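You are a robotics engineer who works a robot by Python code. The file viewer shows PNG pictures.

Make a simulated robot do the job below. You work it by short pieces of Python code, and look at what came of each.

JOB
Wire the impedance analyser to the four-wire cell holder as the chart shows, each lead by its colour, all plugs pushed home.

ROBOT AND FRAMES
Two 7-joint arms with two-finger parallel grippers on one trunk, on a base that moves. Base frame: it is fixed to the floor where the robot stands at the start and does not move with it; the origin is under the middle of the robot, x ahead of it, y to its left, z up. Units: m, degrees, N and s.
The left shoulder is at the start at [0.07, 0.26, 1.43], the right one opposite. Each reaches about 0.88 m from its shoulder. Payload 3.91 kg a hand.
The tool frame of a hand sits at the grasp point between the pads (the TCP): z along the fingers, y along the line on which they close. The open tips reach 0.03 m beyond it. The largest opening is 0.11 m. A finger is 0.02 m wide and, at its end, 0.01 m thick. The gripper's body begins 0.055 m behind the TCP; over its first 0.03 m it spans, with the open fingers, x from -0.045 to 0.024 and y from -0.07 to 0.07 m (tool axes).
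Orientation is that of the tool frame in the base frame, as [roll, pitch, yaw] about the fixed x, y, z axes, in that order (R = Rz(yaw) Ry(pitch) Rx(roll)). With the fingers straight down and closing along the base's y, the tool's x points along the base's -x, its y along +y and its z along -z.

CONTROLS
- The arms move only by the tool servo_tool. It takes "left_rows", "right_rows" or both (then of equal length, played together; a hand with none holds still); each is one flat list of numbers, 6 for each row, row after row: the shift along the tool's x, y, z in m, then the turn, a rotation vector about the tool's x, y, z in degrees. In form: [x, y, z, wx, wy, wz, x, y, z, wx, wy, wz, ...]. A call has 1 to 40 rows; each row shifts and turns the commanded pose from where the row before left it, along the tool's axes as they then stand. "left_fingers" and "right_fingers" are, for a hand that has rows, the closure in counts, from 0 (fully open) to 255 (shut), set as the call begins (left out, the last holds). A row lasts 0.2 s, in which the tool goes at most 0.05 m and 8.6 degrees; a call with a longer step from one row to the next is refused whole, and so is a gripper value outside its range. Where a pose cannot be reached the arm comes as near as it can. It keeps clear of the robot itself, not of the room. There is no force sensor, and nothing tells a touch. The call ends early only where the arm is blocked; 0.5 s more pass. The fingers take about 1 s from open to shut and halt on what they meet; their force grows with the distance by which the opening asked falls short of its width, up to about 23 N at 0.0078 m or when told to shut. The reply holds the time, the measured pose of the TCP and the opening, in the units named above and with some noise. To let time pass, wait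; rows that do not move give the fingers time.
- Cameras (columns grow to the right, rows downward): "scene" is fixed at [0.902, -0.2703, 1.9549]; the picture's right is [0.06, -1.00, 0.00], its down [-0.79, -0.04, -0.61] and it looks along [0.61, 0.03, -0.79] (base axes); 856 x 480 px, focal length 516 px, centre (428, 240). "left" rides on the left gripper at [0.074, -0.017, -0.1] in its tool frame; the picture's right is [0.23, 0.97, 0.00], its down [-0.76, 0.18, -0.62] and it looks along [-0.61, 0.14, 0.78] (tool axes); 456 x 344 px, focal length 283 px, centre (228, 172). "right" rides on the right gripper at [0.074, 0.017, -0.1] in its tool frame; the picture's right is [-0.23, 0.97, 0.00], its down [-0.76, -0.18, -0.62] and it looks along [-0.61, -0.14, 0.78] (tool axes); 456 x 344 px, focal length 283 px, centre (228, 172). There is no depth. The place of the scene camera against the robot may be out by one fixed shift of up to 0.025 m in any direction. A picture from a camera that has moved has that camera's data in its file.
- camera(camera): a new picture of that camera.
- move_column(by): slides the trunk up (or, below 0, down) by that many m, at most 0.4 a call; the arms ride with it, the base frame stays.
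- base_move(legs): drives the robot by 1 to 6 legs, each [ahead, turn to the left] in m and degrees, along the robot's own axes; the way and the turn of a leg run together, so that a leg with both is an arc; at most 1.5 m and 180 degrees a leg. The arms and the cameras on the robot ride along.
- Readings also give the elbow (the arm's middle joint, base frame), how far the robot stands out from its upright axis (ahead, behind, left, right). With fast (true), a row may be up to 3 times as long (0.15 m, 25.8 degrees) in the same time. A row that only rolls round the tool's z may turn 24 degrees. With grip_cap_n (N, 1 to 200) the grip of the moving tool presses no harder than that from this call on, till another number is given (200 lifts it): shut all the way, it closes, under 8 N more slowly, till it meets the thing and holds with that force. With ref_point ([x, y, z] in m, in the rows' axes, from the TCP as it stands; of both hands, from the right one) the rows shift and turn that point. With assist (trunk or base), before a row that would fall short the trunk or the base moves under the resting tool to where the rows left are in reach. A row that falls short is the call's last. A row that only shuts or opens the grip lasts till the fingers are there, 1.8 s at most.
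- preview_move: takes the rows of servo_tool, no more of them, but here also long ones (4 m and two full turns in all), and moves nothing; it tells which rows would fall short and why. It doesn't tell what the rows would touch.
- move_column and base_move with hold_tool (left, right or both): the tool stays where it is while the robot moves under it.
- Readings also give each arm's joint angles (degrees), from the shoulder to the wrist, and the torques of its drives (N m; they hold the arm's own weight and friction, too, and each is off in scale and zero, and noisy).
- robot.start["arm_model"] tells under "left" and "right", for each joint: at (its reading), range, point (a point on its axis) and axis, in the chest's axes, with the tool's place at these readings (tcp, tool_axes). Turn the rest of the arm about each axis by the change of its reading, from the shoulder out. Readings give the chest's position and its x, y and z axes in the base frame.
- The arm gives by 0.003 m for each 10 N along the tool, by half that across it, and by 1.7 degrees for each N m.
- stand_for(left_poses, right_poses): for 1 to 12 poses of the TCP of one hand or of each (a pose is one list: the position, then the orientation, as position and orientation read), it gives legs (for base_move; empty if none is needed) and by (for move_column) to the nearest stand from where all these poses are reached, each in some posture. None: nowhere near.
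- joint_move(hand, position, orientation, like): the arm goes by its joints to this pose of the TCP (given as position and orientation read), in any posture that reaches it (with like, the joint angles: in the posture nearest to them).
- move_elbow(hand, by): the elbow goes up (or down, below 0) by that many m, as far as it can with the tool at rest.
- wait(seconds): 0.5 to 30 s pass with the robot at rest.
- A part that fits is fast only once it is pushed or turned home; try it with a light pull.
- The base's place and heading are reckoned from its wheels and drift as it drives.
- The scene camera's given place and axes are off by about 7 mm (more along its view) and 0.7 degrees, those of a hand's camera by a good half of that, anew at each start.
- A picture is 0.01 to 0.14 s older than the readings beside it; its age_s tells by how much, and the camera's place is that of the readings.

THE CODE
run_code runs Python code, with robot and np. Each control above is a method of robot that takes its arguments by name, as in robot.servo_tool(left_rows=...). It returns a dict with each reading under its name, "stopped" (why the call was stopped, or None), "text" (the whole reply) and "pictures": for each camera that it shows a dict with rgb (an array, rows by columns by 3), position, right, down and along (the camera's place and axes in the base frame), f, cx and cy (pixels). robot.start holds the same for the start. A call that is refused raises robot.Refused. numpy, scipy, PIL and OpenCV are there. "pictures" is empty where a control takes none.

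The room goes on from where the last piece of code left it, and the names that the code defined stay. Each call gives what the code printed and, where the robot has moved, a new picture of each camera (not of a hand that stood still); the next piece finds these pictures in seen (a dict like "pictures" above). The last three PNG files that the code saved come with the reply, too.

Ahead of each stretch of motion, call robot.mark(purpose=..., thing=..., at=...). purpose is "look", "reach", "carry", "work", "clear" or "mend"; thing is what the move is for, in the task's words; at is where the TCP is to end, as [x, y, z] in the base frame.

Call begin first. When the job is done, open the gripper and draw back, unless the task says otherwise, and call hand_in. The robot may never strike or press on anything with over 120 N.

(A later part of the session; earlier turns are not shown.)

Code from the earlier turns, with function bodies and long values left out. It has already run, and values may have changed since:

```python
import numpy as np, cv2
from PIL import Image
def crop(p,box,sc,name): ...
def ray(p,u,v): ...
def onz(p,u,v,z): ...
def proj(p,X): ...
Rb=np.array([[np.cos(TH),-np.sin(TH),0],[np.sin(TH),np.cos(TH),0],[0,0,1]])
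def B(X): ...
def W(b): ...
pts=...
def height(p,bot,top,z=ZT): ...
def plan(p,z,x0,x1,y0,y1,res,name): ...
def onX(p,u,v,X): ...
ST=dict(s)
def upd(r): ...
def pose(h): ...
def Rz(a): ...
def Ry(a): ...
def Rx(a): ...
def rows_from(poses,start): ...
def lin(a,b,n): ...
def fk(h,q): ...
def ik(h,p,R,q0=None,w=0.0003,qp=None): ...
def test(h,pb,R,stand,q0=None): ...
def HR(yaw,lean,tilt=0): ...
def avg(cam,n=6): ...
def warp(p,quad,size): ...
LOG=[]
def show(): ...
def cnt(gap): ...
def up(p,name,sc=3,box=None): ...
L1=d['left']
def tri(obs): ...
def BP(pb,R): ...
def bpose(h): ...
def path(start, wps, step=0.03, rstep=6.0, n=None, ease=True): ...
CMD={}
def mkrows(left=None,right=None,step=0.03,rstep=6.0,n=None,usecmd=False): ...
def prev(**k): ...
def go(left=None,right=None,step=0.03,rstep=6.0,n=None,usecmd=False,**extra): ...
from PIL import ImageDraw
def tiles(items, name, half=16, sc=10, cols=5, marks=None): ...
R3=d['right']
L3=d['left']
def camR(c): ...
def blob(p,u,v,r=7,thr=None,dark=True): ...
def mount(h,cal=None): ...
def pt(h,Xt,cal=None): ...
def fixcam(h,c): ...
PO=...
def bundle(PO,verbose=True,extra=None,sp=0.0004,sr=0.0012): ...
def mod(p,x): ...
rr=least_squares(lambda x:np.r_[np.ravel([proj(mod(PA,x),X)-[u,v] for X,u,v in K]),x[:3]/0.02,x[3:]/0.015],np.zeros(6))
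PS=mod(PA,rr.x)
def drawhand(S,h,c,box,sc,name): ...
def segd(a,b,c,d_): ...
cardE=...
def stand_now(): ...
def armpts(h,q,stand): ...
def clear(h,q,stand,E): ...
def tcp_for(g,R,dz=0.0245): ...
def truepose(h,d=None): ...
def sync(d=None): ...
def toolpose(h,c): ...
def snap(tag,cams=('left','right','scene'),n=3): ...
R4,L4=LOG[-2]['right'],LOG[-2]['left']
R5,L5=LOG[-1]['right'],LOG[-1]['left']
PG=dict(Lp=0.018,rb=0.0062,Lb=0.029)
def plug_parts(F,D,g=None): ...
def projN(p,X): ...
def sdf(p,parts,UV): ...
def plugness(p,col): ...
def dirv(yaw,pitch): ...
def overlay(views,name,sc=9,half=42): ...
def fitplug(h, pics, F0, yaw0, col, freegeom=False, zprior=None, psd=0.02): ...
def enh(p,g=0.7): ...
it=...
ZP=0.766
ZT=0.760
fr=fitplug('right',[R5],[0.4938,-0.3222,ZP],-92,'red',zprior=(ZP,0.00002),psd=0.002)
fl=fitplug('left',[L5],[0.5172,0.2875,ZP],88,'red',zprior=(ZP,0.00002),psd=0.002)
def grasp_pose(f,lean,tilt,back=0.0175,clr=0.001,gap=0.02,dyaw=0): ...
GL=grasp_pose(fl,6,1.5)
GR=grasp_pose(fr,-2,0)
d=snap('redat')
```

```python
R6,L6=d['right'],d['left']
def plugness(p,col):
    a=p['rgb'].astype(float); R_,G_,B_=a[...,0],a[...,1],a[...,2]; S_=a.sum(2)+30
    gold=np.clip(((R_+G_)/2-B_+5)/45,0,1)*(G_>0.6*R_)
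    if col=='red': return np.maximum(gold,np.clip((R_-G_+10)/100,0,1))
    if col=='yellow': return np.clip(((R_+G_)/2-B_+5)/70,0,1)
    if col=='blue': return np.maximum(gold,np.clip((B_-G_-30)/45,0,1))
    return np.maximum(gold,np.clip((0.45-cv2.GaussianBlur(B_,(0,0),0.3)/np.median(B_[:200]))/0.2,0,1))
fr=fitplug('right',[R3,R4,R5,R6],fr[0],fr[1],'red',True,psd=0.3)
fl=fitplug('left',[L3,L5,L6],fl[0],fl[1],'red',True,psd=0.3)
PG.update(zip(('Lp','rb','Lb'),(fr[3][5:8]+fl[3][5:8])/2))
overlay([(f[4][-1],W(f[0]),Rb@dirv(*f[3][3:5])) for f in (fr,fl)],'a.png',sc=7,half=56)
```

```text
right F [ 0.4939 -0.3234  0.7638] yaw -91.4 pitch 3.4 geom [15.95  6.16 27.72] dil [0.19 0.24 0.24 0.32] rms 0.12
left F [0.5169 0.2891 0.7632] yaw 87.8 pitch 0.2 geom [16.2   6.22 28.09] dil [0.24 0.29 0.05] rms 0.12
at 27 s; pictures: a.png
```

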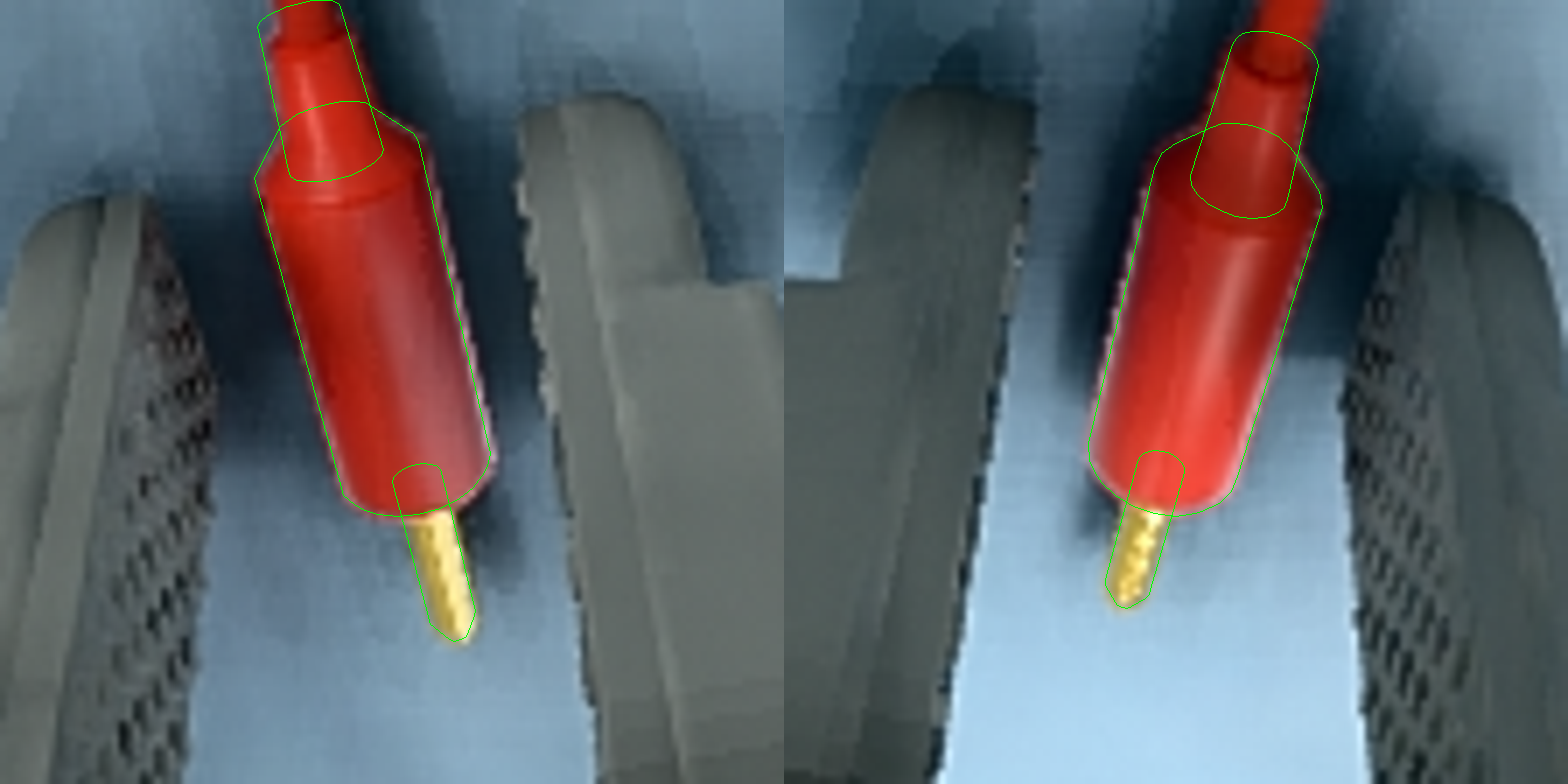

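```python
tiles([(R6,43,146),(R5,95.3,92),(R6,243.3,186.3),(L6,212.7,180.7)],'a.png',half=13,sc=14)
for e in LOG[-3:]: print(e['tag'],e['st']['left_joint torques'],e['st']['right_joint torques'])
PO['lt'].append(('left',L6,212.7,180.7));PO['rt'].append(('right',R6,243.3,186.3))
Xs=bundle(PO,extra=lambda X:[(X[k][2]-X['rt'][2])/0.0003 for k in ('lt','bt','yt')]+[(X['v1'][2]-X[k][2])/0.0002 for k in ('v2','v3')])
```

```text
redhover2 [28.19, 0.04, -0.88, 8.38, 0.16, 0.18, -0.2] [34.67, -0.04, 1.01, 5.8, 0.1, -0.11, 0.12]
redlow [27.19, 0.86, -0.41, 8.38, 0.24, 0.37, -0.17] [35.18, -0.11, 1.07, 6.1, 0.1, -0.24, 0.17]
redat [27.86, -0.61, -1.58, 8.5, 0.06, 0.29, -0.23] [32.55, 2.27, 1.49, 5.94, 0.06, -0.49, 0.12]
rms fing 0.27 screws 0.04 pts 0.13 (px) max pts 0.4141465105503528
left [1.38 2.49 0.49] [-0.19  0.01  0.01] sd [0.43 0.23 0.83] [0.13 0.09 0.06]
right [ 2.14 -0.5  -1.64] [-0.03  0.27 -0.09] sd [0.43 0.25 0.82] [0.12 0.09 0.06]
geom [ 30.03   9.74   0.66  23.75 -63.75  45.46  24.95] [0.8  0.1  0.17]
v1 [ 0.2749 -0.3334  0.8839] [0.6 0.8 0.9]
v2 [ 0.3742 -0.3291  0.8839] [0.6 0.7 0.9]
v3 [ 0.2833 -0.5016  0.8839] [1.  1.3 1. ]
bt [ 0.4848 -0.6221  0.7651] [1.8 1.5 1.3]
yt [ 0.5143 -0.7188  0.7651] [2.5 1.8 1.3]
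h1 [0.1923 0.618  0.7691] [3.4 1.2 2.5]
h2 [0.1922 0.5772 0.7697] [3.1 1.1 2.4]
ab [ 0.3884 -0.2883  0.7562] [0.6 1.2 2.3]
wb [0.5982 0.3647 0.7627] [1.1 1.4 2. ]
we [0.5997 0.3598 0.8181] [0.9 1.1 1.4]
lt [0.5174 0.305  0.765 ] [0.9 0.6 1.3]
rt [ 0.4936 -0.3402  0.7651] [0.7 0.7 1.3]
at 27 s; pictures: a.png
```

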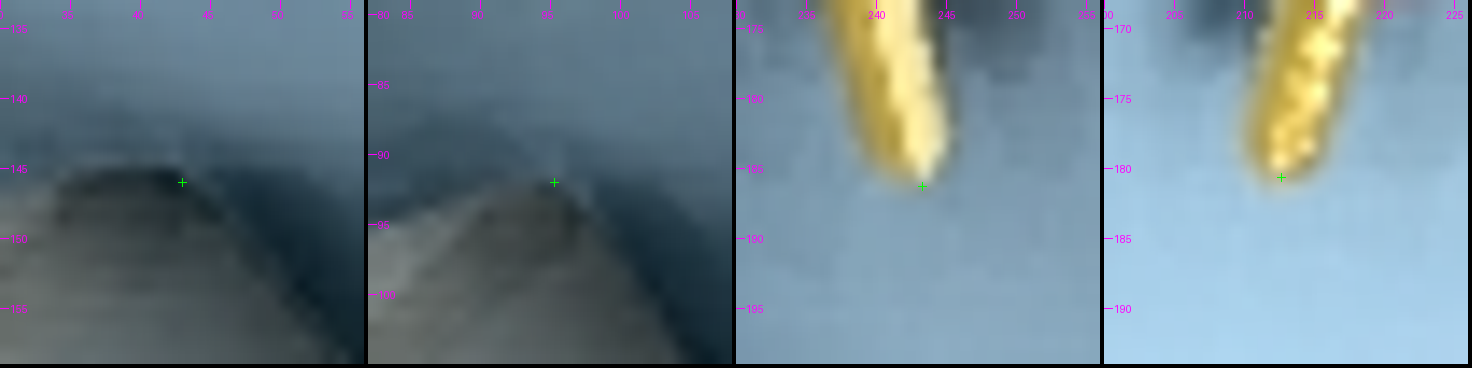

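```python
ZP=0.7645;ZT=0.7583
def shift(h,db):
    p,R=CMD[h]; return (p+Rb@np.array(db),R)
r=go(left=[shift('left',(0,0.001,-0.0012))],right=[shift('right',(0,0,-0.0018))],n=1,usecmd=True)
print(ST['left_joint torques'],ST['right_joint torques'])
robot.mark(purpose='carry',thing='red lead',at=list(W([0.17,-0.35,0.825])))
r=upd(robot.servo_tool(left_rows=[0]*6,right_rows=[0]*6,left_fingers=255,right_fingers=255)); show()
print(ST['left_joint torques'],ST['right_joint torques'])
d=snap('redgrip')
for h in ('left','right'): print(B(truepose(h)[0]))
tiles([(d['right'],232,145),(d['left'],222,142)],'a.png',half=56,sc=7)
```

```text
left err mm [ 0.5 -2.9  0.7] deg [0.3 0.3 0.1]
right err mm [ 0.2 -0.7  1.9] deg [ 0.3 -0.  -0.1]
[25.89, 2.47, -1.16, 8.05, 0.34, 0.16, -0.3] [31.39, 1.44, 1.3, 4.49, 0.26, -0.14, 0.17]
left B [0.5162 0.2669 0.7908] gap 0.011 q [55.4, 1.0, -5.5, 32.7, 11.9, -86.0, 78.0] elb [0.203 0.239 1.022]
right B [ 0.4947 -0.3073  0.789 ] gap 0.0109 q [49.4, 1.8, 4.7, 44.8, -6.0, -94.3, 93.7] elb [ 0.184 -0.299  0.987]
base [-0.1926 -0.0277] 0.3 chest z 1.2116 t 28.3
[25.44, 1.25, -1.96, 7.66, 0.3, 0.09, -0.21] [30.37, 1.85, 1.19, 4.52, 0.15, -0.69, 0.19]
[0.5172 0.2667 0.7909]
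[ 0.4944 -0.3064  0.7901]
at 28 s; pictures: scene, right, left, a.png
```

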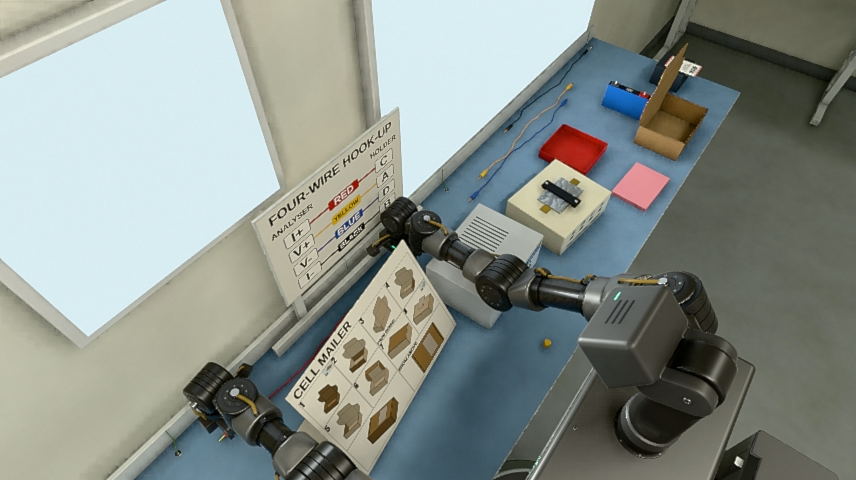

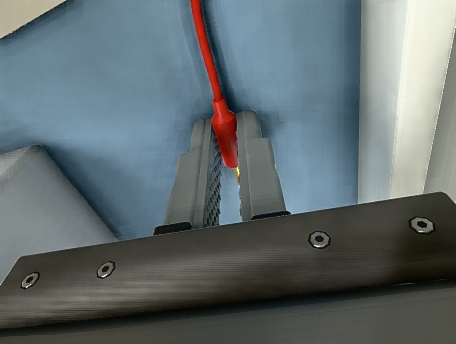

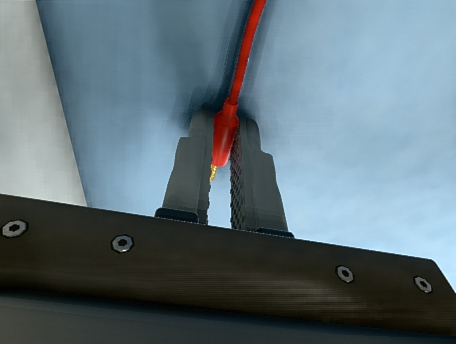

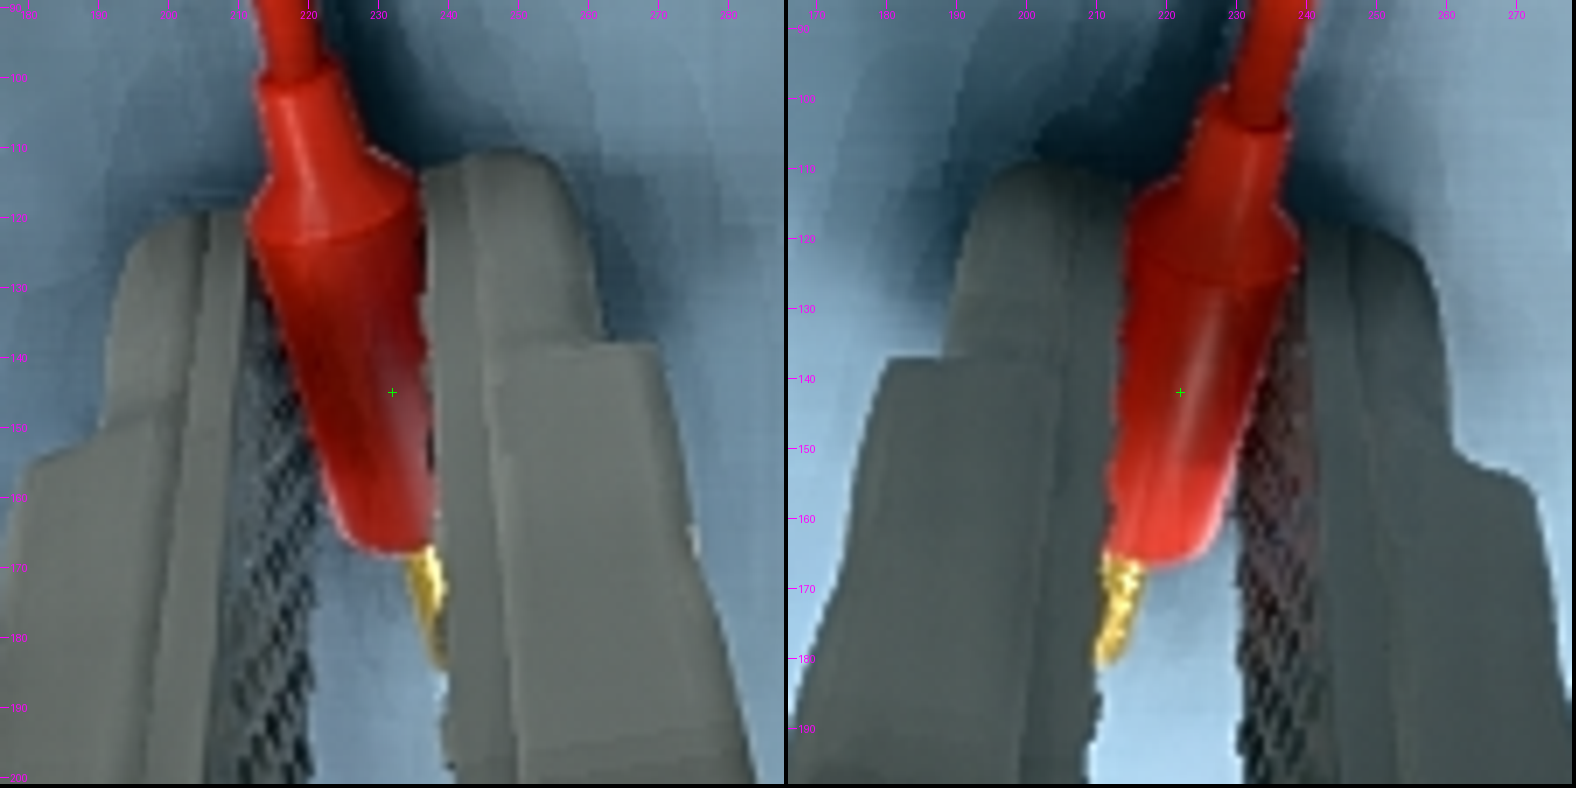

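```python
HELD={}
def inhand(h,f,dd):
    p,R=truepose(h,dd); F=R.T@(W(f[0])-p); D=R.T@(Rb@dirv(np.radians(f[1]),0)); print(h,'F in tool',(F*1000).round(1),'D',D.round(3))
    F[1]=0;D[1]=0;D/=np.linalg.norm(D); return F,D
fr=fitplug('right',[R6],fr[0],fr[1],'red',zprior=(ZP,0.00002),psd=0.002)
fl=fitplug('left',[L6],fl[0],fl[1],'red',zprior=(ZP,0.00002),psd=0.002)
HELD['left']=inhand('left',fl,d);HELD['right']=inhand('right',fr,d)
def heldview(h,c):
    p,R=toolpose(h,c); return (fixcam(h,c),p+R@HELD[h][0],R@HELD[h][1])
robot.mark(purpose='carry',thing='red lead',at=list(W([0.17,-0.35,0.825])))
r=upd(robot.move_column(by=0.217)); show()
d=snap('redup'); sync()
overlay([heldview(h,d[h]) for h in ('right','left')],'a.png',sc=7,half=56)
```

```text
right F [ 0.4941 -0.3232  0.7645] yaw -91.7 pitch 0.1 geom [16.09  6.17 27.91] dil [0.29] rms 0.12
left F [0.5171 0.2879 0.7645] yaw 87.9 pitch 0.0 geom [16.08  6.17 27.9 ] dil [0.02] rms 0.10
left F in tool [-18.4   1.8  28.3] D [-0.995  0.002  0.102]
right F in tool [-17.7   0.2  25. ] D [-0.999  0.001 -0.034]
left B [0.5161 0.2665 1.0062] gap 0.011 q [55.4, 0.8, -5.4, 32.3, 12.9, -85.7, 77.0] elb [0.203 0.24  1.241]
right B [ 0.4941 -0.3068  1.0039] gap 0.0109 q [49.3, 1.5, 4.1, 44.7, -2.3, -94.2, 90.6] elb [ 0.183 -0.296  1.205]
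base [-0.1926 -0.0277] 0.3 chest z 1.4268 t 31.6
at 32 s; pictures: scene, right, left, a.png
```

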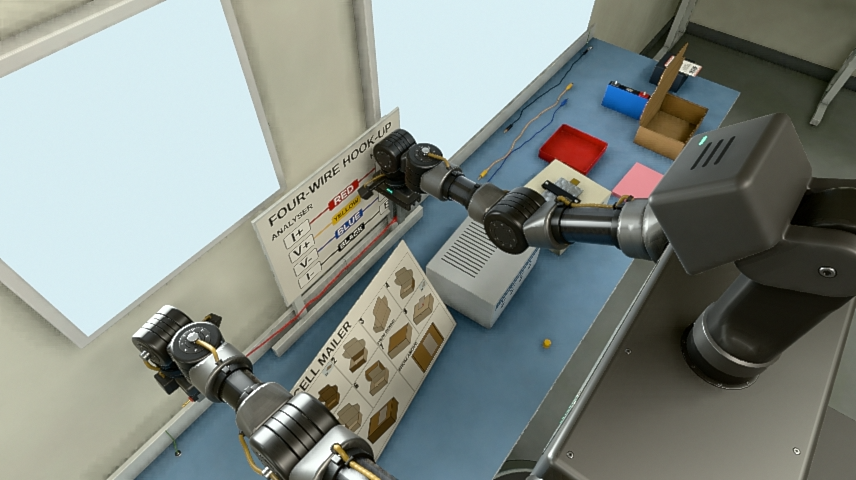

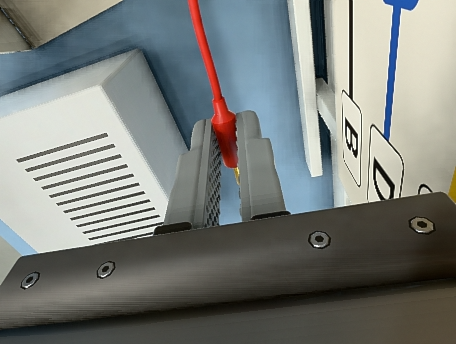

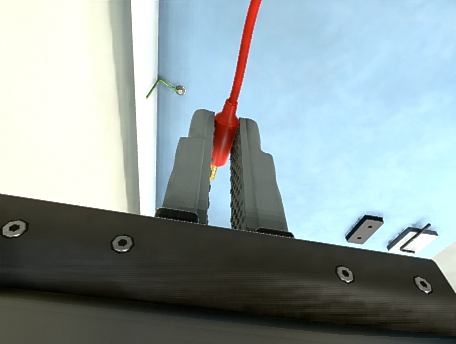

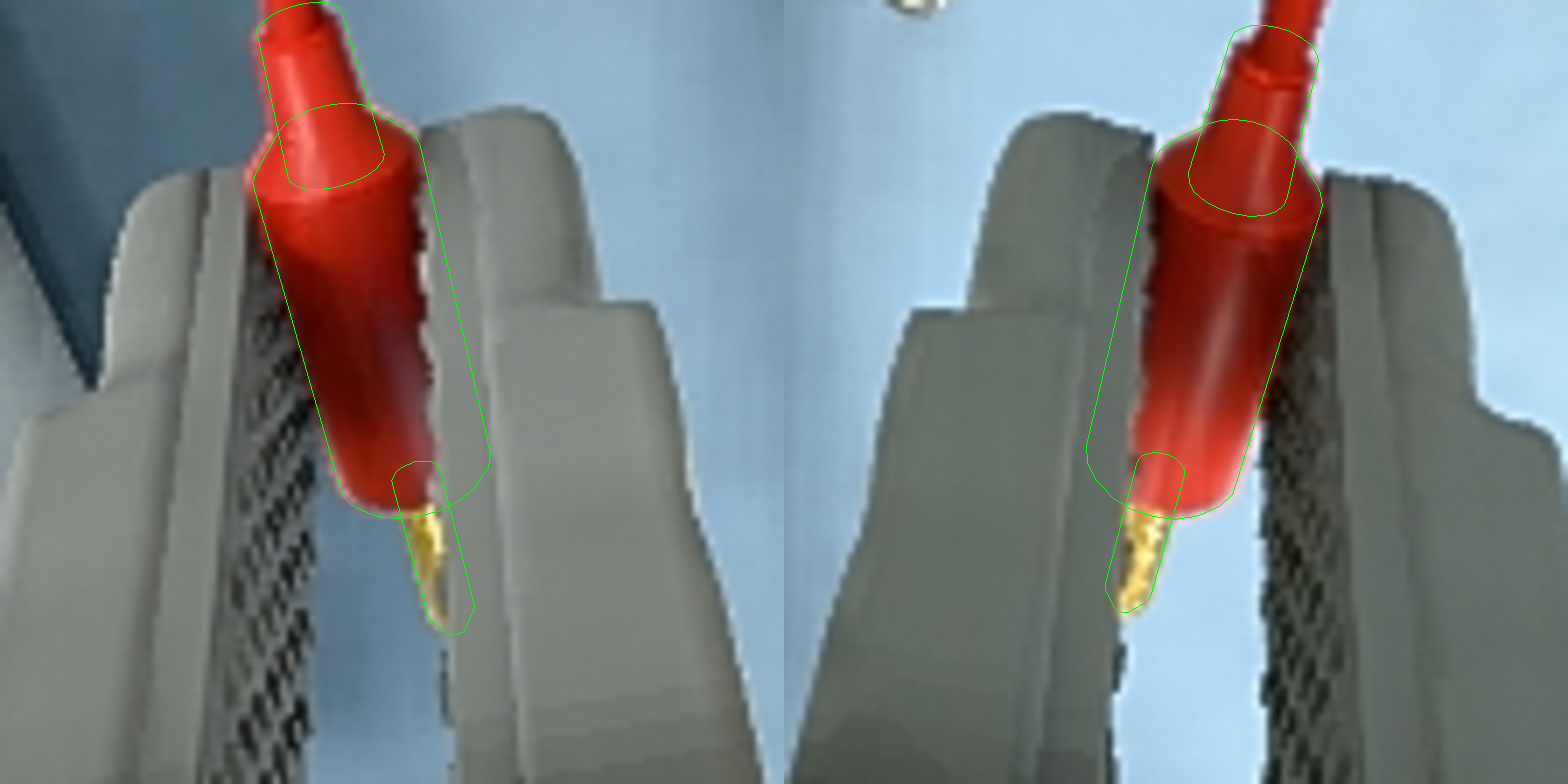

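```python
wl=[BP((0.50,0.262,1.11),HR(88,6,8)),BP((0.38,0.26,1.14),HR(85,8,26)),BP((0.25,0.265,1.10),HR(58,12,28)),BP((0.105,0.29,0.955),HR(0,16,0))]
wr=[BP((0.485,-0.303,1.11),HR(-90,0,9)),BP((0.38,-0.30,1.14),HR(-85,4,26)),BP((0.25,-0.25,1.10),HR(-58,10,28)),BP((0.09,-0.11,0.955),HR(-4,14,0))]
prev(left=wl,right=wr,usecmd=True,step=0.035)
for h,w in (('left',wl),('right',wr)):
    q=ST[h+'_joint angles']
    for p,R in w: q=test(h,B(p),Rb.T@R,stand_now(),q)
kw,_=mkrows(wl,wr,usecmd=True,step=0.035); n=len(kw['left_rows'])//6
pl=path(CMD['left'],wl,0.035,6,n);pr_=path(CMD['right'],wr,0.035,6,n)
def rear(h,pose_): return pose_[0]+pose_[1]@(HELD[h][0]-HELD[h][1]*0.039)
print([round(np.linalg.norm(rear('left',a)-rear('right',b)),3) for a,b in zip([CMD['left']]+pl,[CMD['right']]+pr_)])
print([(round(B(a[0])[0],2),round(B(b[0])[0],2),round(a[0][2],2),round(b[0][2],2)) for a,b in zip(pl,pr_)])
```

```text
preview 25 rows: every row is in reach
left [  49.    4.  -10.   66.   15. -106.   78.] err 0.000 0.0 elb [0.18 0.26 1.2 ] w5 [0.4  0.23 1.26] w6 [0.47 0.24 1.3 ]
left [  27.   13.  -16.  113.   15. -112.   87.] err 0.000 0.0 elb [0.07 0.31 1.11] w5 [0.24 0.24 1.25] w6 [0.3  0.23 1.31]
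left [   5.   26.  -22.  136.    7. -105.   82.] err 0.000 0.0 elb [-0.06  0.39  1.09] w5 [0.1  0.27 1.2 ] w6 [0.14 0.23 1.25]
left [-22.   3.   0. 132.  35. -95. -33.] err 0.000 0.1 elb [-0.24  0.25  1.06] w5 [-0.01  0.25  1.11] w6 [0.05 0.29 1.14]
right [  45.    1.    3.   73.   -3. -109.   91.] err 0.000 0.0 elb [ 0.17 -0.29  1.18] w5 [ 0.39 -0.3   1.26] w6 [ 0.46 -0.3   1.3 ]
right [  25.    2.   -0.  113.   -6. -112.   91.] err 0.000 0.0 elb [ 0.07 -0.3   1.1 ] w5 [ 0.24 -0.3   1.25] w6 [ 0.3  -0.29  1.31]
right [   6.   10.  -15.  136.  -20. -110.   95.] err 0.000 0.0 elb [-0.05 -0.34  1.06] w5 [ 0.11 -0.27  1.21] w6 [ 0.15 -0.22  1.26]
right [  -8.    7.  -37.  125.  -34. -106.   74.] err 0.000 0.0 elb [-0.15 -0.32  1.05] w5 [ 0.02 -0.18  1.11] w6 [ 0.04 -0.11  1.14]
[np.float64(0.534), np.float64(0.534), np.float64(0.533), np.float64(0.53), np.float64(0.527), np.float64(0.525), np.float64(0.525), np.float64(0.526), np.float64(0.524), np.float64(0.519), np.float64(0.513), np.float64(0.506), np.float64(0.498), np.float64(0.489), np.float64(0.479), np.float64(0.469), np.float64(0.46), np.float64(0.451), np.float64(0.442), np.float64(0.435), np.float64(0.427), np.float64(0.421), np.float64(0.415), np.float64(0.409), np.float64(0.404), np.float64(0.399)]
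[(np.float64(0.52), np.float64(0.49), np.float64(1.03), np.float64(1.03)), (np.float64(0.51), np.float64(0.49), np.float64(1.06), np.float64(1.06)), (np.float64(0.51), np.float64(0.49), np.float64(1.09), np.float64(1.09)), (np.float64(0.5), np.float64(0.49), np.float64(1.11), np.float64(1.1)), (np.float64(0.49), np.float64(0.48), np.float64(1.12), np.float64(1.12)), (np.float64(0.46), np.float64(0.45), np.float64(1.13), np.float64(1.13)), (np.float64(0.42), np.float64(0.42), np.float64(1.14), np.float64(1.14)), (np.float64(0.39), np.float64(0.38), np.float64(1.14), np.float64(1.14)), (np.float64(0.36), np.float64(0.35), np.float64(1.14), np.float64(1.14)), (np.float64(0.33), np.float64(0.33), np.float64(1.13), np.float64(1.13)), (np.float64(0.3), np.float64(0.3), np.float64(1.12), np.float64(1.12)), (np.float64(0.27), np.float64(0.27), np.float64(1.11), np.float64(1.11)), (np.float64(0.25), np.float64(0.25), np.float64(1.1), np.float64(1.1)), (np.float64(0.23), np.float64(0.23), np.float64(1.09), np.float64(1.09)), (np.float64(0.21), np.float64(0.21), np.float64(1.08), np.float64(1.08)), (np.float64(0.19), np.float64(0.2), np.float64(1.06), np.float64(1.07)), (np.float64(0.18), np.float64(0.18), np.float64(1.05), np.float64(1.06)), (np.float64(0.16), np.float64(0.16), np.float64(1.04), np.float64(1.04)), (np.float64(0.15), np.float64(0.15), np.float64(1.03), np.float64(1.03)), (np.float64(0.14), np.float64(0.14), np.float64(1.01), np.float64(1.02)), (np.float64(0.13), np.float64(0.12), np.float64(1.0), np.float64(1.0)), (np.float64(0.12), np.float64(0.11), np.float64(0.99), np.float64(0.99)), (np.float64(0.11), np.float64(0.1), np.float64(0.98), np.float64(0.98)), (np.float64(0.11), np.float64(0.1), np.float64(0.97), np.float64(0.97)), (np.float64(0.11), np.float64(0.09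), np.float64(0.96), np.float64(0.96))]
at 32 s; pictures: scene
```

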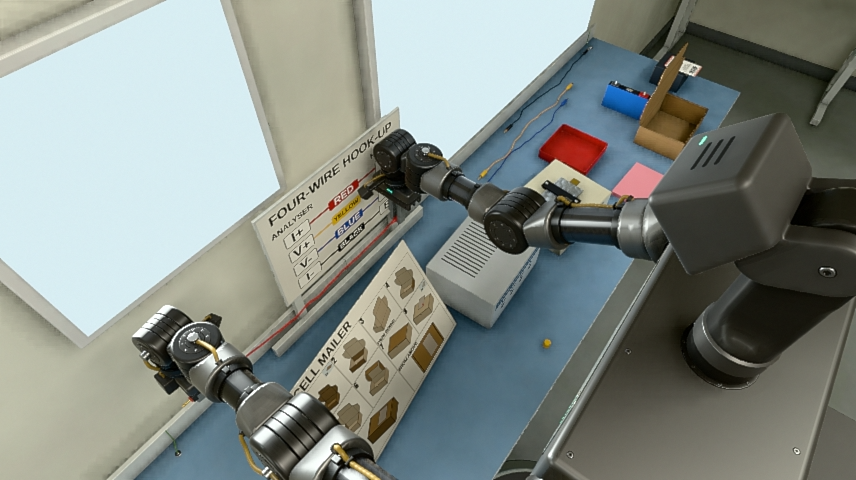

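```python
robot.mark(purpose='carry',thing='red lead',at=list(W([0.17,-0.36,0.825])))
r=go(left=wl,right=wr,usecmd=True,step=0.035); show()
d=snap('redcarry')
Image.fromarray(d['scene']['rgb']).save('a.png')
```

```text
left err mm [-0.2 -1.   3.5] deg [-0.3  0.2 -0.1]
right err mm [ 1.   2.2 -0.6] deg [-0.1 -0.2  0.2]
left B [0.1048 0.289  0.9585] gap 0.011 q [-17.1, 24.6, -25.0, 132.2, 64.1, -95.4, -30.2] elb [-0.202  0.379  1.083]
right B [ 0.091  -0.1078  0.9544] gap 0.0109 q [-7.6, 7.9, -38.8, 124.6, -32.6, -105.8, 74.9] elb [-0.147 -0.32   1.049]
base [-0.1926 -0.0277] 0.3 chest z 1.4268 t 37.2
at 37 s; pictures: scene, right, left, a.png
```

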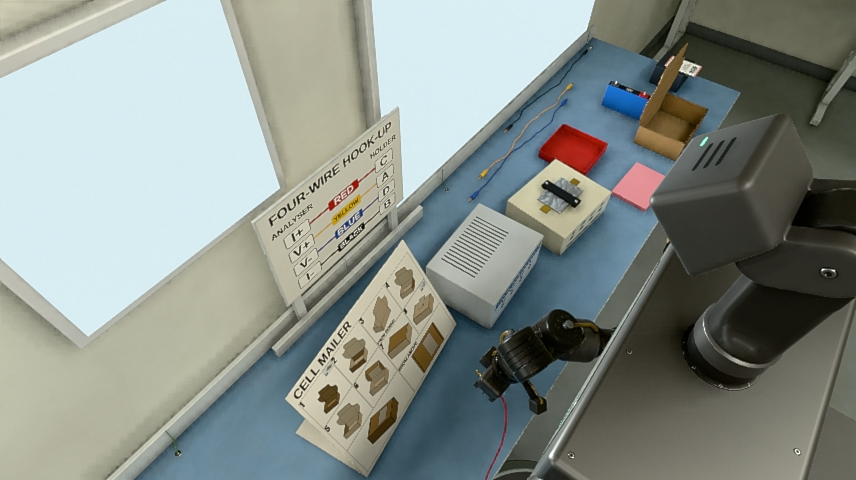

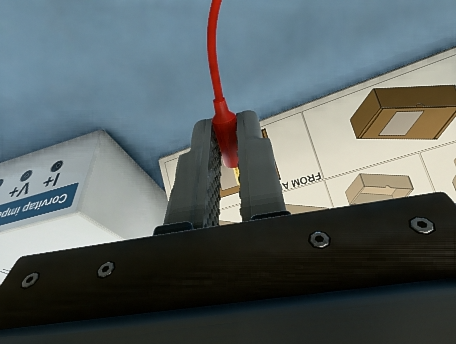

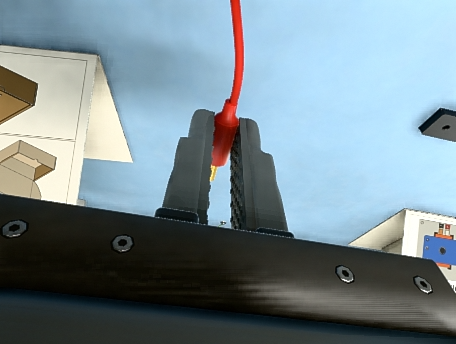

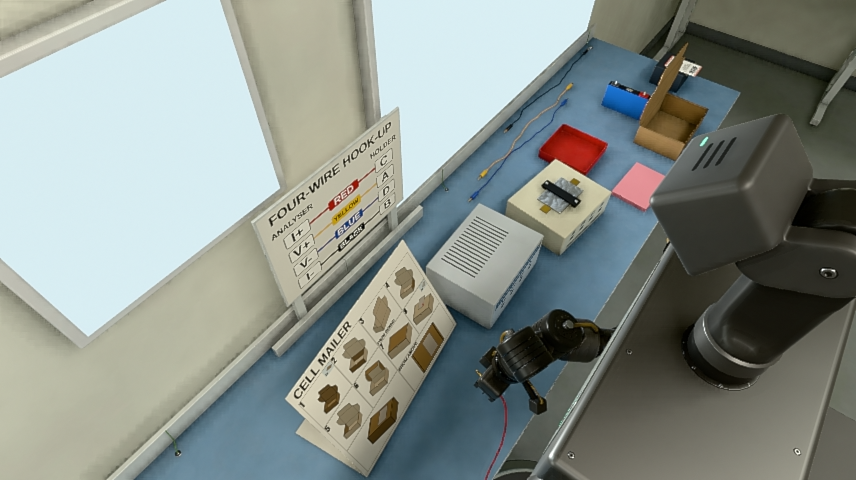

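```python
R7=d['right']
r=upd(robot.base_move(legs=[[-0.25,-90.3],[0.70,0]])); show(); print(ST['stands out'])
d=snap('drive2')
up(d['scene'],'a.png',3,(480,160,856,480))
```

```text
left B [-0.0102 -0.84    0.9593] gap 0.011 q [-17.1, 24.5, -25.0, 132.2, 64.0, -95.4, -30.1] elb [ 0.072 -0.53   1.086]
right B [-0.4076 -0.8327  0.9549] gap 0.0109 q [-7.6, 8.0, -38.7, 124.7, -32.5, -105.8, 74.9] elb [-0.625 -0.599  1.05 ]
base [-0.3336 -0.5528] -88.5 chest z 1.4257 t 45.0
[0.327, 0.284, 0.481, 0.37]
at 46 s; pictures: scene, right, left, a.png
```

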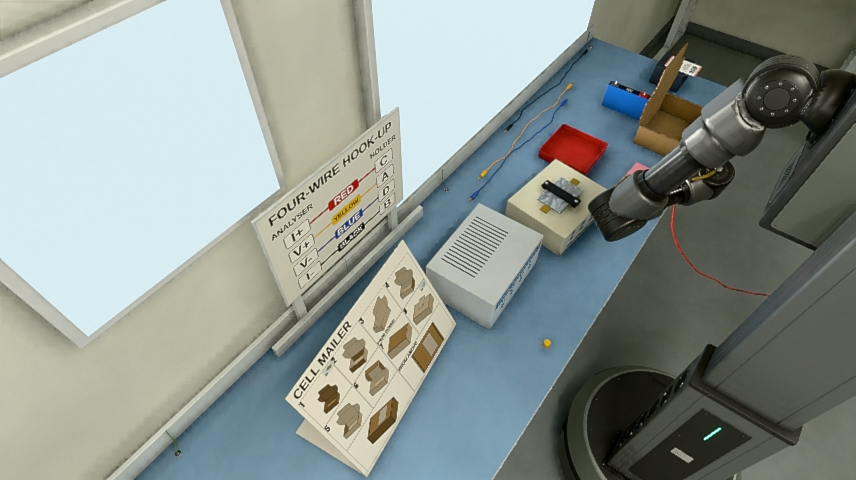

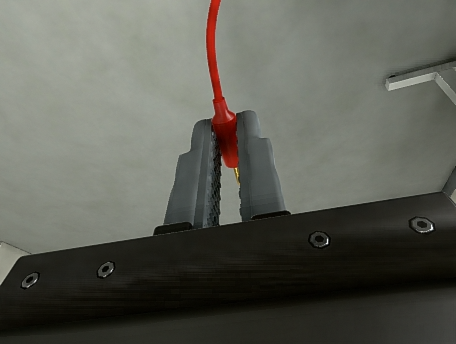

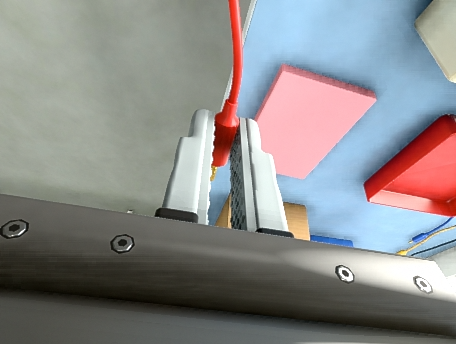

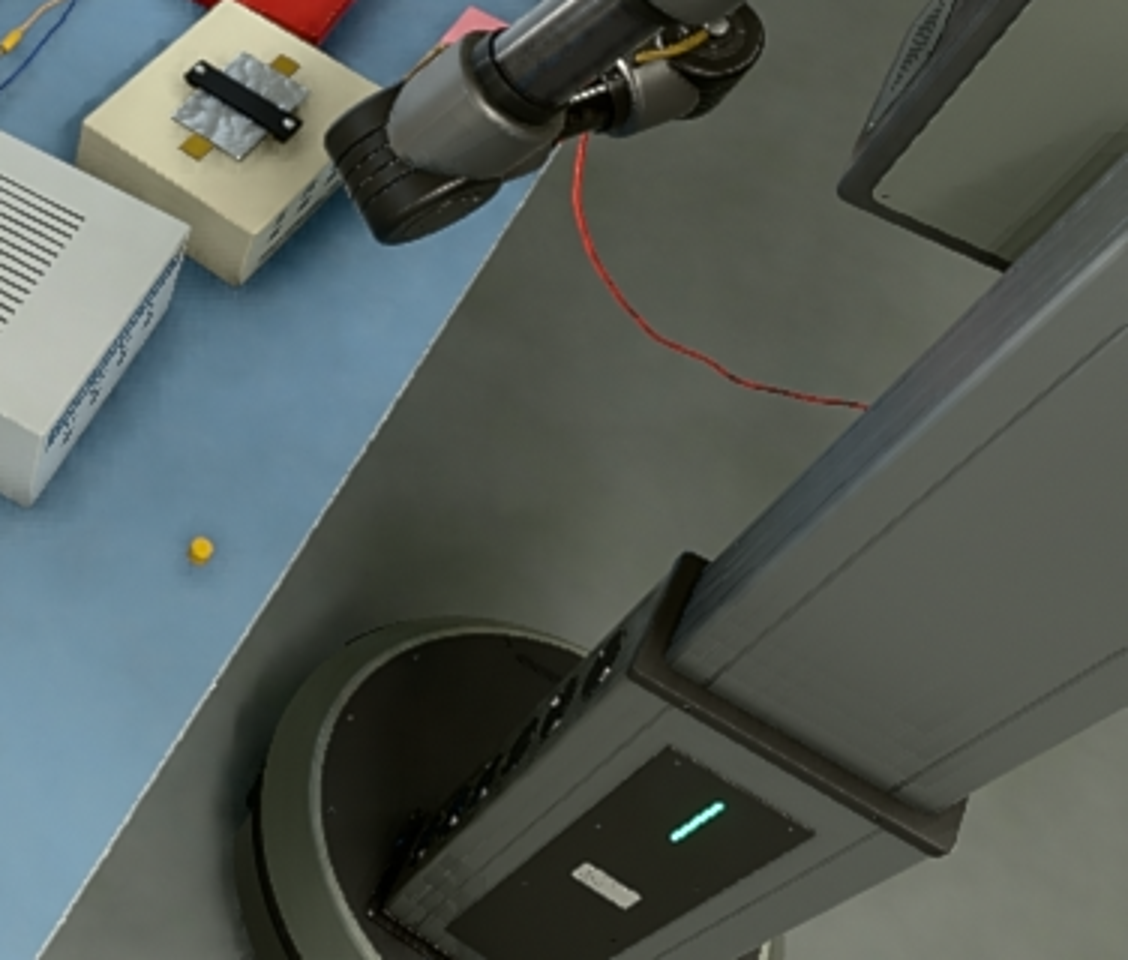

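```python
l8=fixcam('left',d['left'])
print('pink (hand)',[B(onz(l8,u,v,ZT+0.012)) for u,v in [(281,65),(376,97),(304,179)]])
print('pink (scene)',[B(onz(PS,u,v,ZT+0.012)) for u,v in [(645,208.5),(612,192.5),(636.5,162.5)]])
l1=fixcam('left',L1)
for X in (0.2,0.22): print(X,[onX(l1,u,v,X).round(3) for u,v in [(0,137),(23,156),(43,148),(56,151),(79,131),(48,111),(16,117),(15,127)]])
X,e=tri([(l1,0,137),(PS,687,43)]);print(B(X),e)
print('box',B(onz(PS,676,160,ZT)),B(onz(PS,635,142,ZT)),B(onz(l1,82,88,ZT)),B(onz(l1,95.5,122,ZT)))
S8=mod(d['scene'],rr.x); im=Image.fromarray(S8['rgb']);dr=ImageDraw.Draw(im); x,y,a=ST['robot x, y, heading']
for z,c in ((0.05,(255,0,0)),(0.15,(0,255,0)),(0.25,(0,0,255))):
    dr.polygon([tuple(proj(S8,[x+0.284*np.cos(t),y+0.284*np.sin(t),z])) for t in np.linspace(0,2*np.pi,60)],outline=c)
im.crop((520,320,800,480)).resize((1120,640),Image.BICUBIC).save('a.png')
for k in ('blue1','yel1','blk1','blue2','yel2','blk2'): print(k,B(onz(PS,*pts[k+' tip'],ZP)),B(onz(PS,*pts[k+' back'],ZP)))
print('holder',B(onz(PS,564,237,ZT+.08)),B(onz(PS,611,192,ZT+.08)),B(onz(PS,555.5,159,ZT+.08)),B(onz(PS,507.5,200,ZT+.08)))
print('tray',B(onz(PS,539,153,ZT+.03)),B(onz(PS,564,124,ZT+.03)),B(onz(PS,607,143.5,ZT+.03)))
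print('cell',B(onz(PS,602,105,ZT)),height(PS,(602,105),(609,83),ZT))
```

```text
pink (hand) [array([ 0.053 , -0.9   ,  0.7703]), array([ 0.1703, -0.9083,  0.7703]), array([ 0.1674, -1.0814,  0.7703])]
pink (scene) [array([ 0.0415, -0.9195,  0.7703]), array([ 0.1493, -0.9191,  0.7703]), array([ 0.1438, -1.0899,  0.7703])]
0.2 [array([ 0.2  , -1.402,  1.041]), array([ 0.2  , -1.229,  1.039]), array([ 0.2  , -1.217,  0.973]), array([ 0.2  , -1.165,  0.952]), array([ 0.2  , -1.207,  0.833]), array([ 0.2  , -1.431,  0.836]), array([ 0.2  , -1.489,  0.941]), array([ 0.2  , -1.423,  0.976])]
0.22 [array([ 0.22 , -1.437,  1.036]), array([ 0.22 , -1.259,  1.035]), array([ 0.22 , -1.246,  0.966]), array([ 0.22 , -1.192,  0.945]), array([ 0.22 , -1.236,  0.822]), array([ 0.22 , -1.466,  0.825]), array([ 0.22 , -1.526,  0.934]), array([ 0.22 , -1.458,  0.969])]
[ 0.1906 -1.3796  1.0409] [array([1.5, 0.4]), array([ 1.5, -0.8])]
box [ 0.0471 -1.1947  0.7583] [ 0.1909 -1.1942  0.7583] [ 0.0471 -1.2123  0.7583] [ 0.1972 -1.2055  0.7583]
blue1 [ 0.4834 -0.6241  0.7645] [ 0.4848 -0.6755  0.7645]
yel1 [ 0.5139 -0.7184  0.7645] [ 0.5109 -0.7656  0.7645]
blk1 [ 0.5658 -0.9541  0.7645] [ 0.5661 -1.0131  0.7645]
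blue2 [ 0.4829 -1.2596  0.7645] [ 0.4838 -1.2009  0.7645]
yel2 [ 0.5109 -1.3515  0.7645] [ 0.5114 -1.2973  0.7645]
blk2 [ 0.5629 -1.6125  0.7645] [ 0.569  -1.5458  0.7645]
holder [ 0.1696 -0.6177  0.8383] [ 0.1406 -0.8496  0.8383] [ 0.3368 -0.8723  0.8383] [ 0.3639 -0.6383  0.8383]
tray [ 0.4107 -0.9164  0.7883] [ 0.4152 -1.0937  0.7883] [ 0.2552 -1.0934  0.7883]
cell [ 0.3683 -1.3071  0.7583] (np.float64(0.094), np.float64(0.29900502175937543))
at 46 s; pictures: a.png
```

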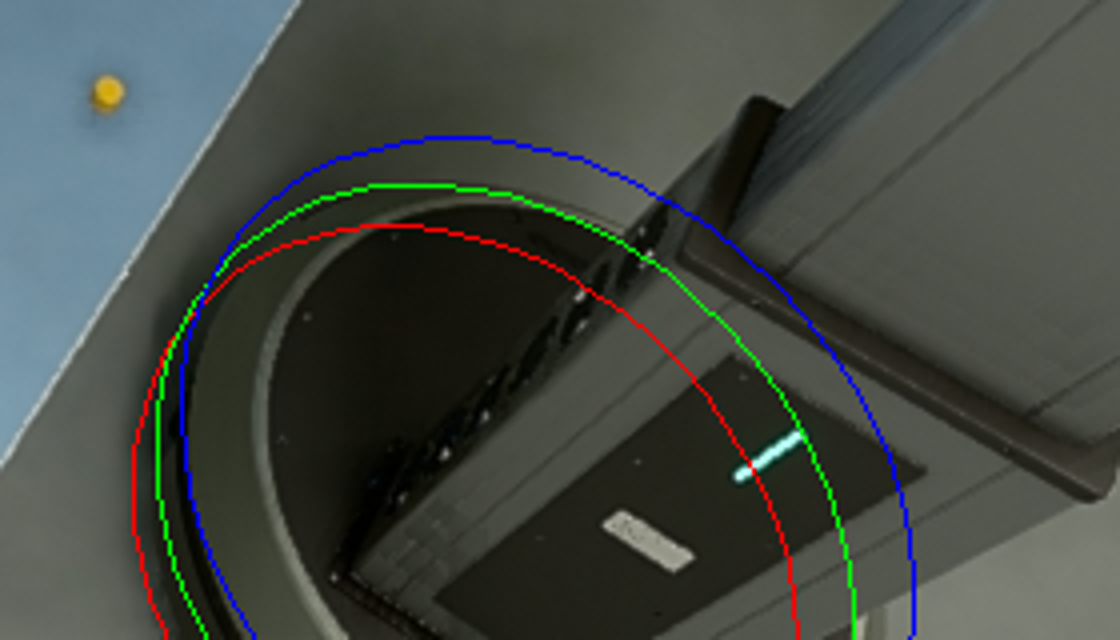

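```python
def best(h,pb,R,stand,seeds=None):
    x,y,a,cz=stand; c=np.array([x,y,cz]); A=Rz(a); out=[]
    for q0 in seeds or ([50,0,0,45,0,-90,90],[10,0,-40,100,0,-90,40],[50,-10,-30,45,30,-90,70]):
        q,e,er,pts_=ik(h,A.T@(np.array(pb)-c),A.T@R,q0,w=0.0002); out.append((e+er*0.002,q,pts_@A.T+c))
    out.sort(key=lambda o:round(o[0],3)); return out[0]
for sy in (-0.72,-0.80,-0.86):
    print('stand y',sy)
    for nm,h,pb,R,cz,hd in [('blueL','left',(0.484,-0.663,0.79),HR(90,10,3),1.2,0),('yelL','left',(0.512,-0.757,0.79),HR(90,10,3),1.2,0),('yelL','left',(0.512,-0.757,0.79),HR(90,10,3),1.2,-20),
        ('blkL','left',(0.566,-0.995,0.79),HR(90,8,5),1.2,-45),('blkL','left',(0.566,-0.995,0.79),HR(90,8,5),1.2,-60),
        ('I+','left',(0.18,-0.36,0.825),HR(0,6),1.42,0),('I-','left',(0.18,-0.51,0.825),HR(0,8),1.42,0),('A','right',(0.14,-0.66,0.825),HR(-7,5),1.42,0),('A','right',(0.14,-0.66,0.825),HR(-7,5),1.35,0),('C','right',(0.13,-0.76,0.825),HR(-7,-2),1.42,0)]:
        e,q,p_=best(h,pb,R,(-0.21,sy,hd,cz)); print('  ',nm,hd,cz,'e %.3f'%e,q.round(),'elb',p_[3].round(2))
```

```text
stand y -0.72
   blueL 0 1.2 e 0.004 [ 65. -18. -19.  11.   0. -78. 115.] elb [ 0.2  -0.59  1.08]
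   yelL 0 1.2 e 0.056 [ 64. -22. -24.  14.  -7. -73. 127.] elb [ 0.18 -0.61  1.07]
   yelL -20 1.2 e 0.000 [ 53.  -4. -17.  39.  14. -95. 110.] elb [ 0.23 -0.64  1.  ]
   blkL -45 1.2 e 0.024 [ 67.   6.  -8.  10.   0. -75. 133.] elb [ 0.3  -0.81  1.08]
   blkL -60 1.2 e 0.000 [ 49.  20.   3.  42.  21. -95. 112.] elb [ 0.31 -0.83  0.99]
   I+ 0 1.42 e 0.000 [  3.  23.  -0.  87. -74. -66.  74.] elb [-0.09 -0.31  1.07]
   I- 0 1.42 e 0.000 [ -1.   9. -10.  94. -48. -80.  59.] elb [-0.12 -0.41  1.05]
   A 0 1.42 e 0.000 [ 12.  -6. -53.  75. -20. -85.  80.] elb [-0.04 -0.91  1.06]
   A 0 1.35 e 0.000 [  9.  -9. -46.  88. -24. -99.  78.] elb [-0.06 -0.9   0.99]
   C 0 1.42 e 0.000 [  1.  -3. -29.  87. -31. -92.  68.] elb [-0.1  -0.94  1.04]
stand y -0.8
   blueL 0 1.2 e 0.000 [ 54.  -9. -20.  37.   7. -91. 102.] elb [ 0.18 -0.61  1.  ]
   yelL 0 1.2 e 0.028 [ 66. -19. -19.  10.   0. -74. 115.] elb [ 0.2  -0.67  1.08]
   yelL -20 1.2 e 0.000 [  45.    4.  -13.   56.   10. -102.  107.] elb [ 0.22 -0.66  0.95]
   blkL -45 1.2 e 0.000 [ 55.  10.  -5.  34.  17. -90. 112.] elb [ 0.3  -0.85  1.01]
   blkL -60 1.2 e 0.000 [  36.   24.    9.   62.   20. -104.  109.] elb [ 0.3  -0.85  0.94]
   I+ 0 1.42 e 0.000 [  2.  31.   3.  81. -71. -57.  66.] elb [-0.1  -0.34  1.1 ]
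   I- 0 1.42 e 0.000 [ -1.  13.   2.  92. -64. -76.  64.] elb [-0.12 -0.45  1.05]
   A 0 1.42 e 0.000 [ 18. -17. -59.  59. -14. -80.  82.] elb [-0.02 -0.92  1.09]
   A 0 1.35 e 0.000 [ 16. -17. -54.  73. -21. -94.  84.] elb [-0.03 -0.93  1.01]
   C 0 1.42 e 0.000 [  8.  -8. -40.  77. -27. -89.  75.] elb [-0.07 -0.99  1.06]
stand y -0.86
   blueL 0 1.2 e 0.000 [ 51.  -3. -17.  44.   5. -94.  99.] elb [ 0.17 -0.63  0.98]
   yelL 0 1.2 e 0.013 [ 66. -14. -18.  10.   0. -75. 110.] elb [ 0.2  -0.7   1.08]
   yelL -20 1.2 e 0.000 [  41.    9.   -9.   63.    8. -104.  103.] elb [ 0.21 -0.68  0.94]
   blkL -45 1.2 e 0.000 [ 45.  15.  -2.  52.  17. -99. 109.] elb [ 0.29 -0.86  0.96]
   blkL -60 1.2 e 0.000 [  28.   26.   15.   71.   18. -107.  107.] elb [ 0.29 -0.86  0.92]
   I+ 0 1.42 e 0.000 [  3.  35.   6.  73. -68. -52.  58.] elb [-0.09 -0.38  1.11]
   I- 0 1.42 e 0.000 [  1.  23.  -1.  89. -69. -65.  72.] elb [-0.1  -0.45  1.07]
   A 0 1.42 e 0.021 [ 23. -22. -65.  50. -21. -72.  93.] elb [ 0.   -0.95  1.11]
   A 0 1.35 e 0.014 [ 19. -22. -60.  64. -13. -88.  83.] elb [-0.02 -0.95  1.03]
   C 0 1.42 e 0.000 [ 13. -14. -47.  66. -22. -86.  78.] elb [-0.04 -1.01  1.07]
at 46 s; pictures: none, as the robot has not moved
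```

```python
robot.mark(purpose='carry',thing='red lead',at=list(W([0.19,-0.35,0.825])))
r=upd(robot.base_move(legs=[[0.08,0],[0.127*np.radians(88.5),88.5]])); show()
d=snap('plugstand'); sync()
def upr(p,name,sc=3.5,box=(0,0,456,260)):
    im=Image.fromarray(p['rgb']).crop(box); im=im.resize((int(im.width*sc),int(im.height*sc)),Image.BICUBIC); im.save(name)
upr(d['left'],'a.png');upr(d['right'],'b.png')
```

```text
left B [ 0.1172 -0.4649  0.9588] gap 0.011 q [-17.1, 24.4, -24.9, 132.2, 64.1, -95.3, -30.3] elb [-0.182 -0.351  1.082]
right B [ 0.0689 -0.8584  0.9547] gap 0.0109 q [-7.6, 8.0, -38.7, 124.7, -32.5, -105.7, 74.9] elb [-0.187 -1.051  1.048]
base [-0.2059 -0.7536] -4.2 chest z 1.4268 t 50.4
at 50 s; pictures: scene, right, left, a.png, b.png
```

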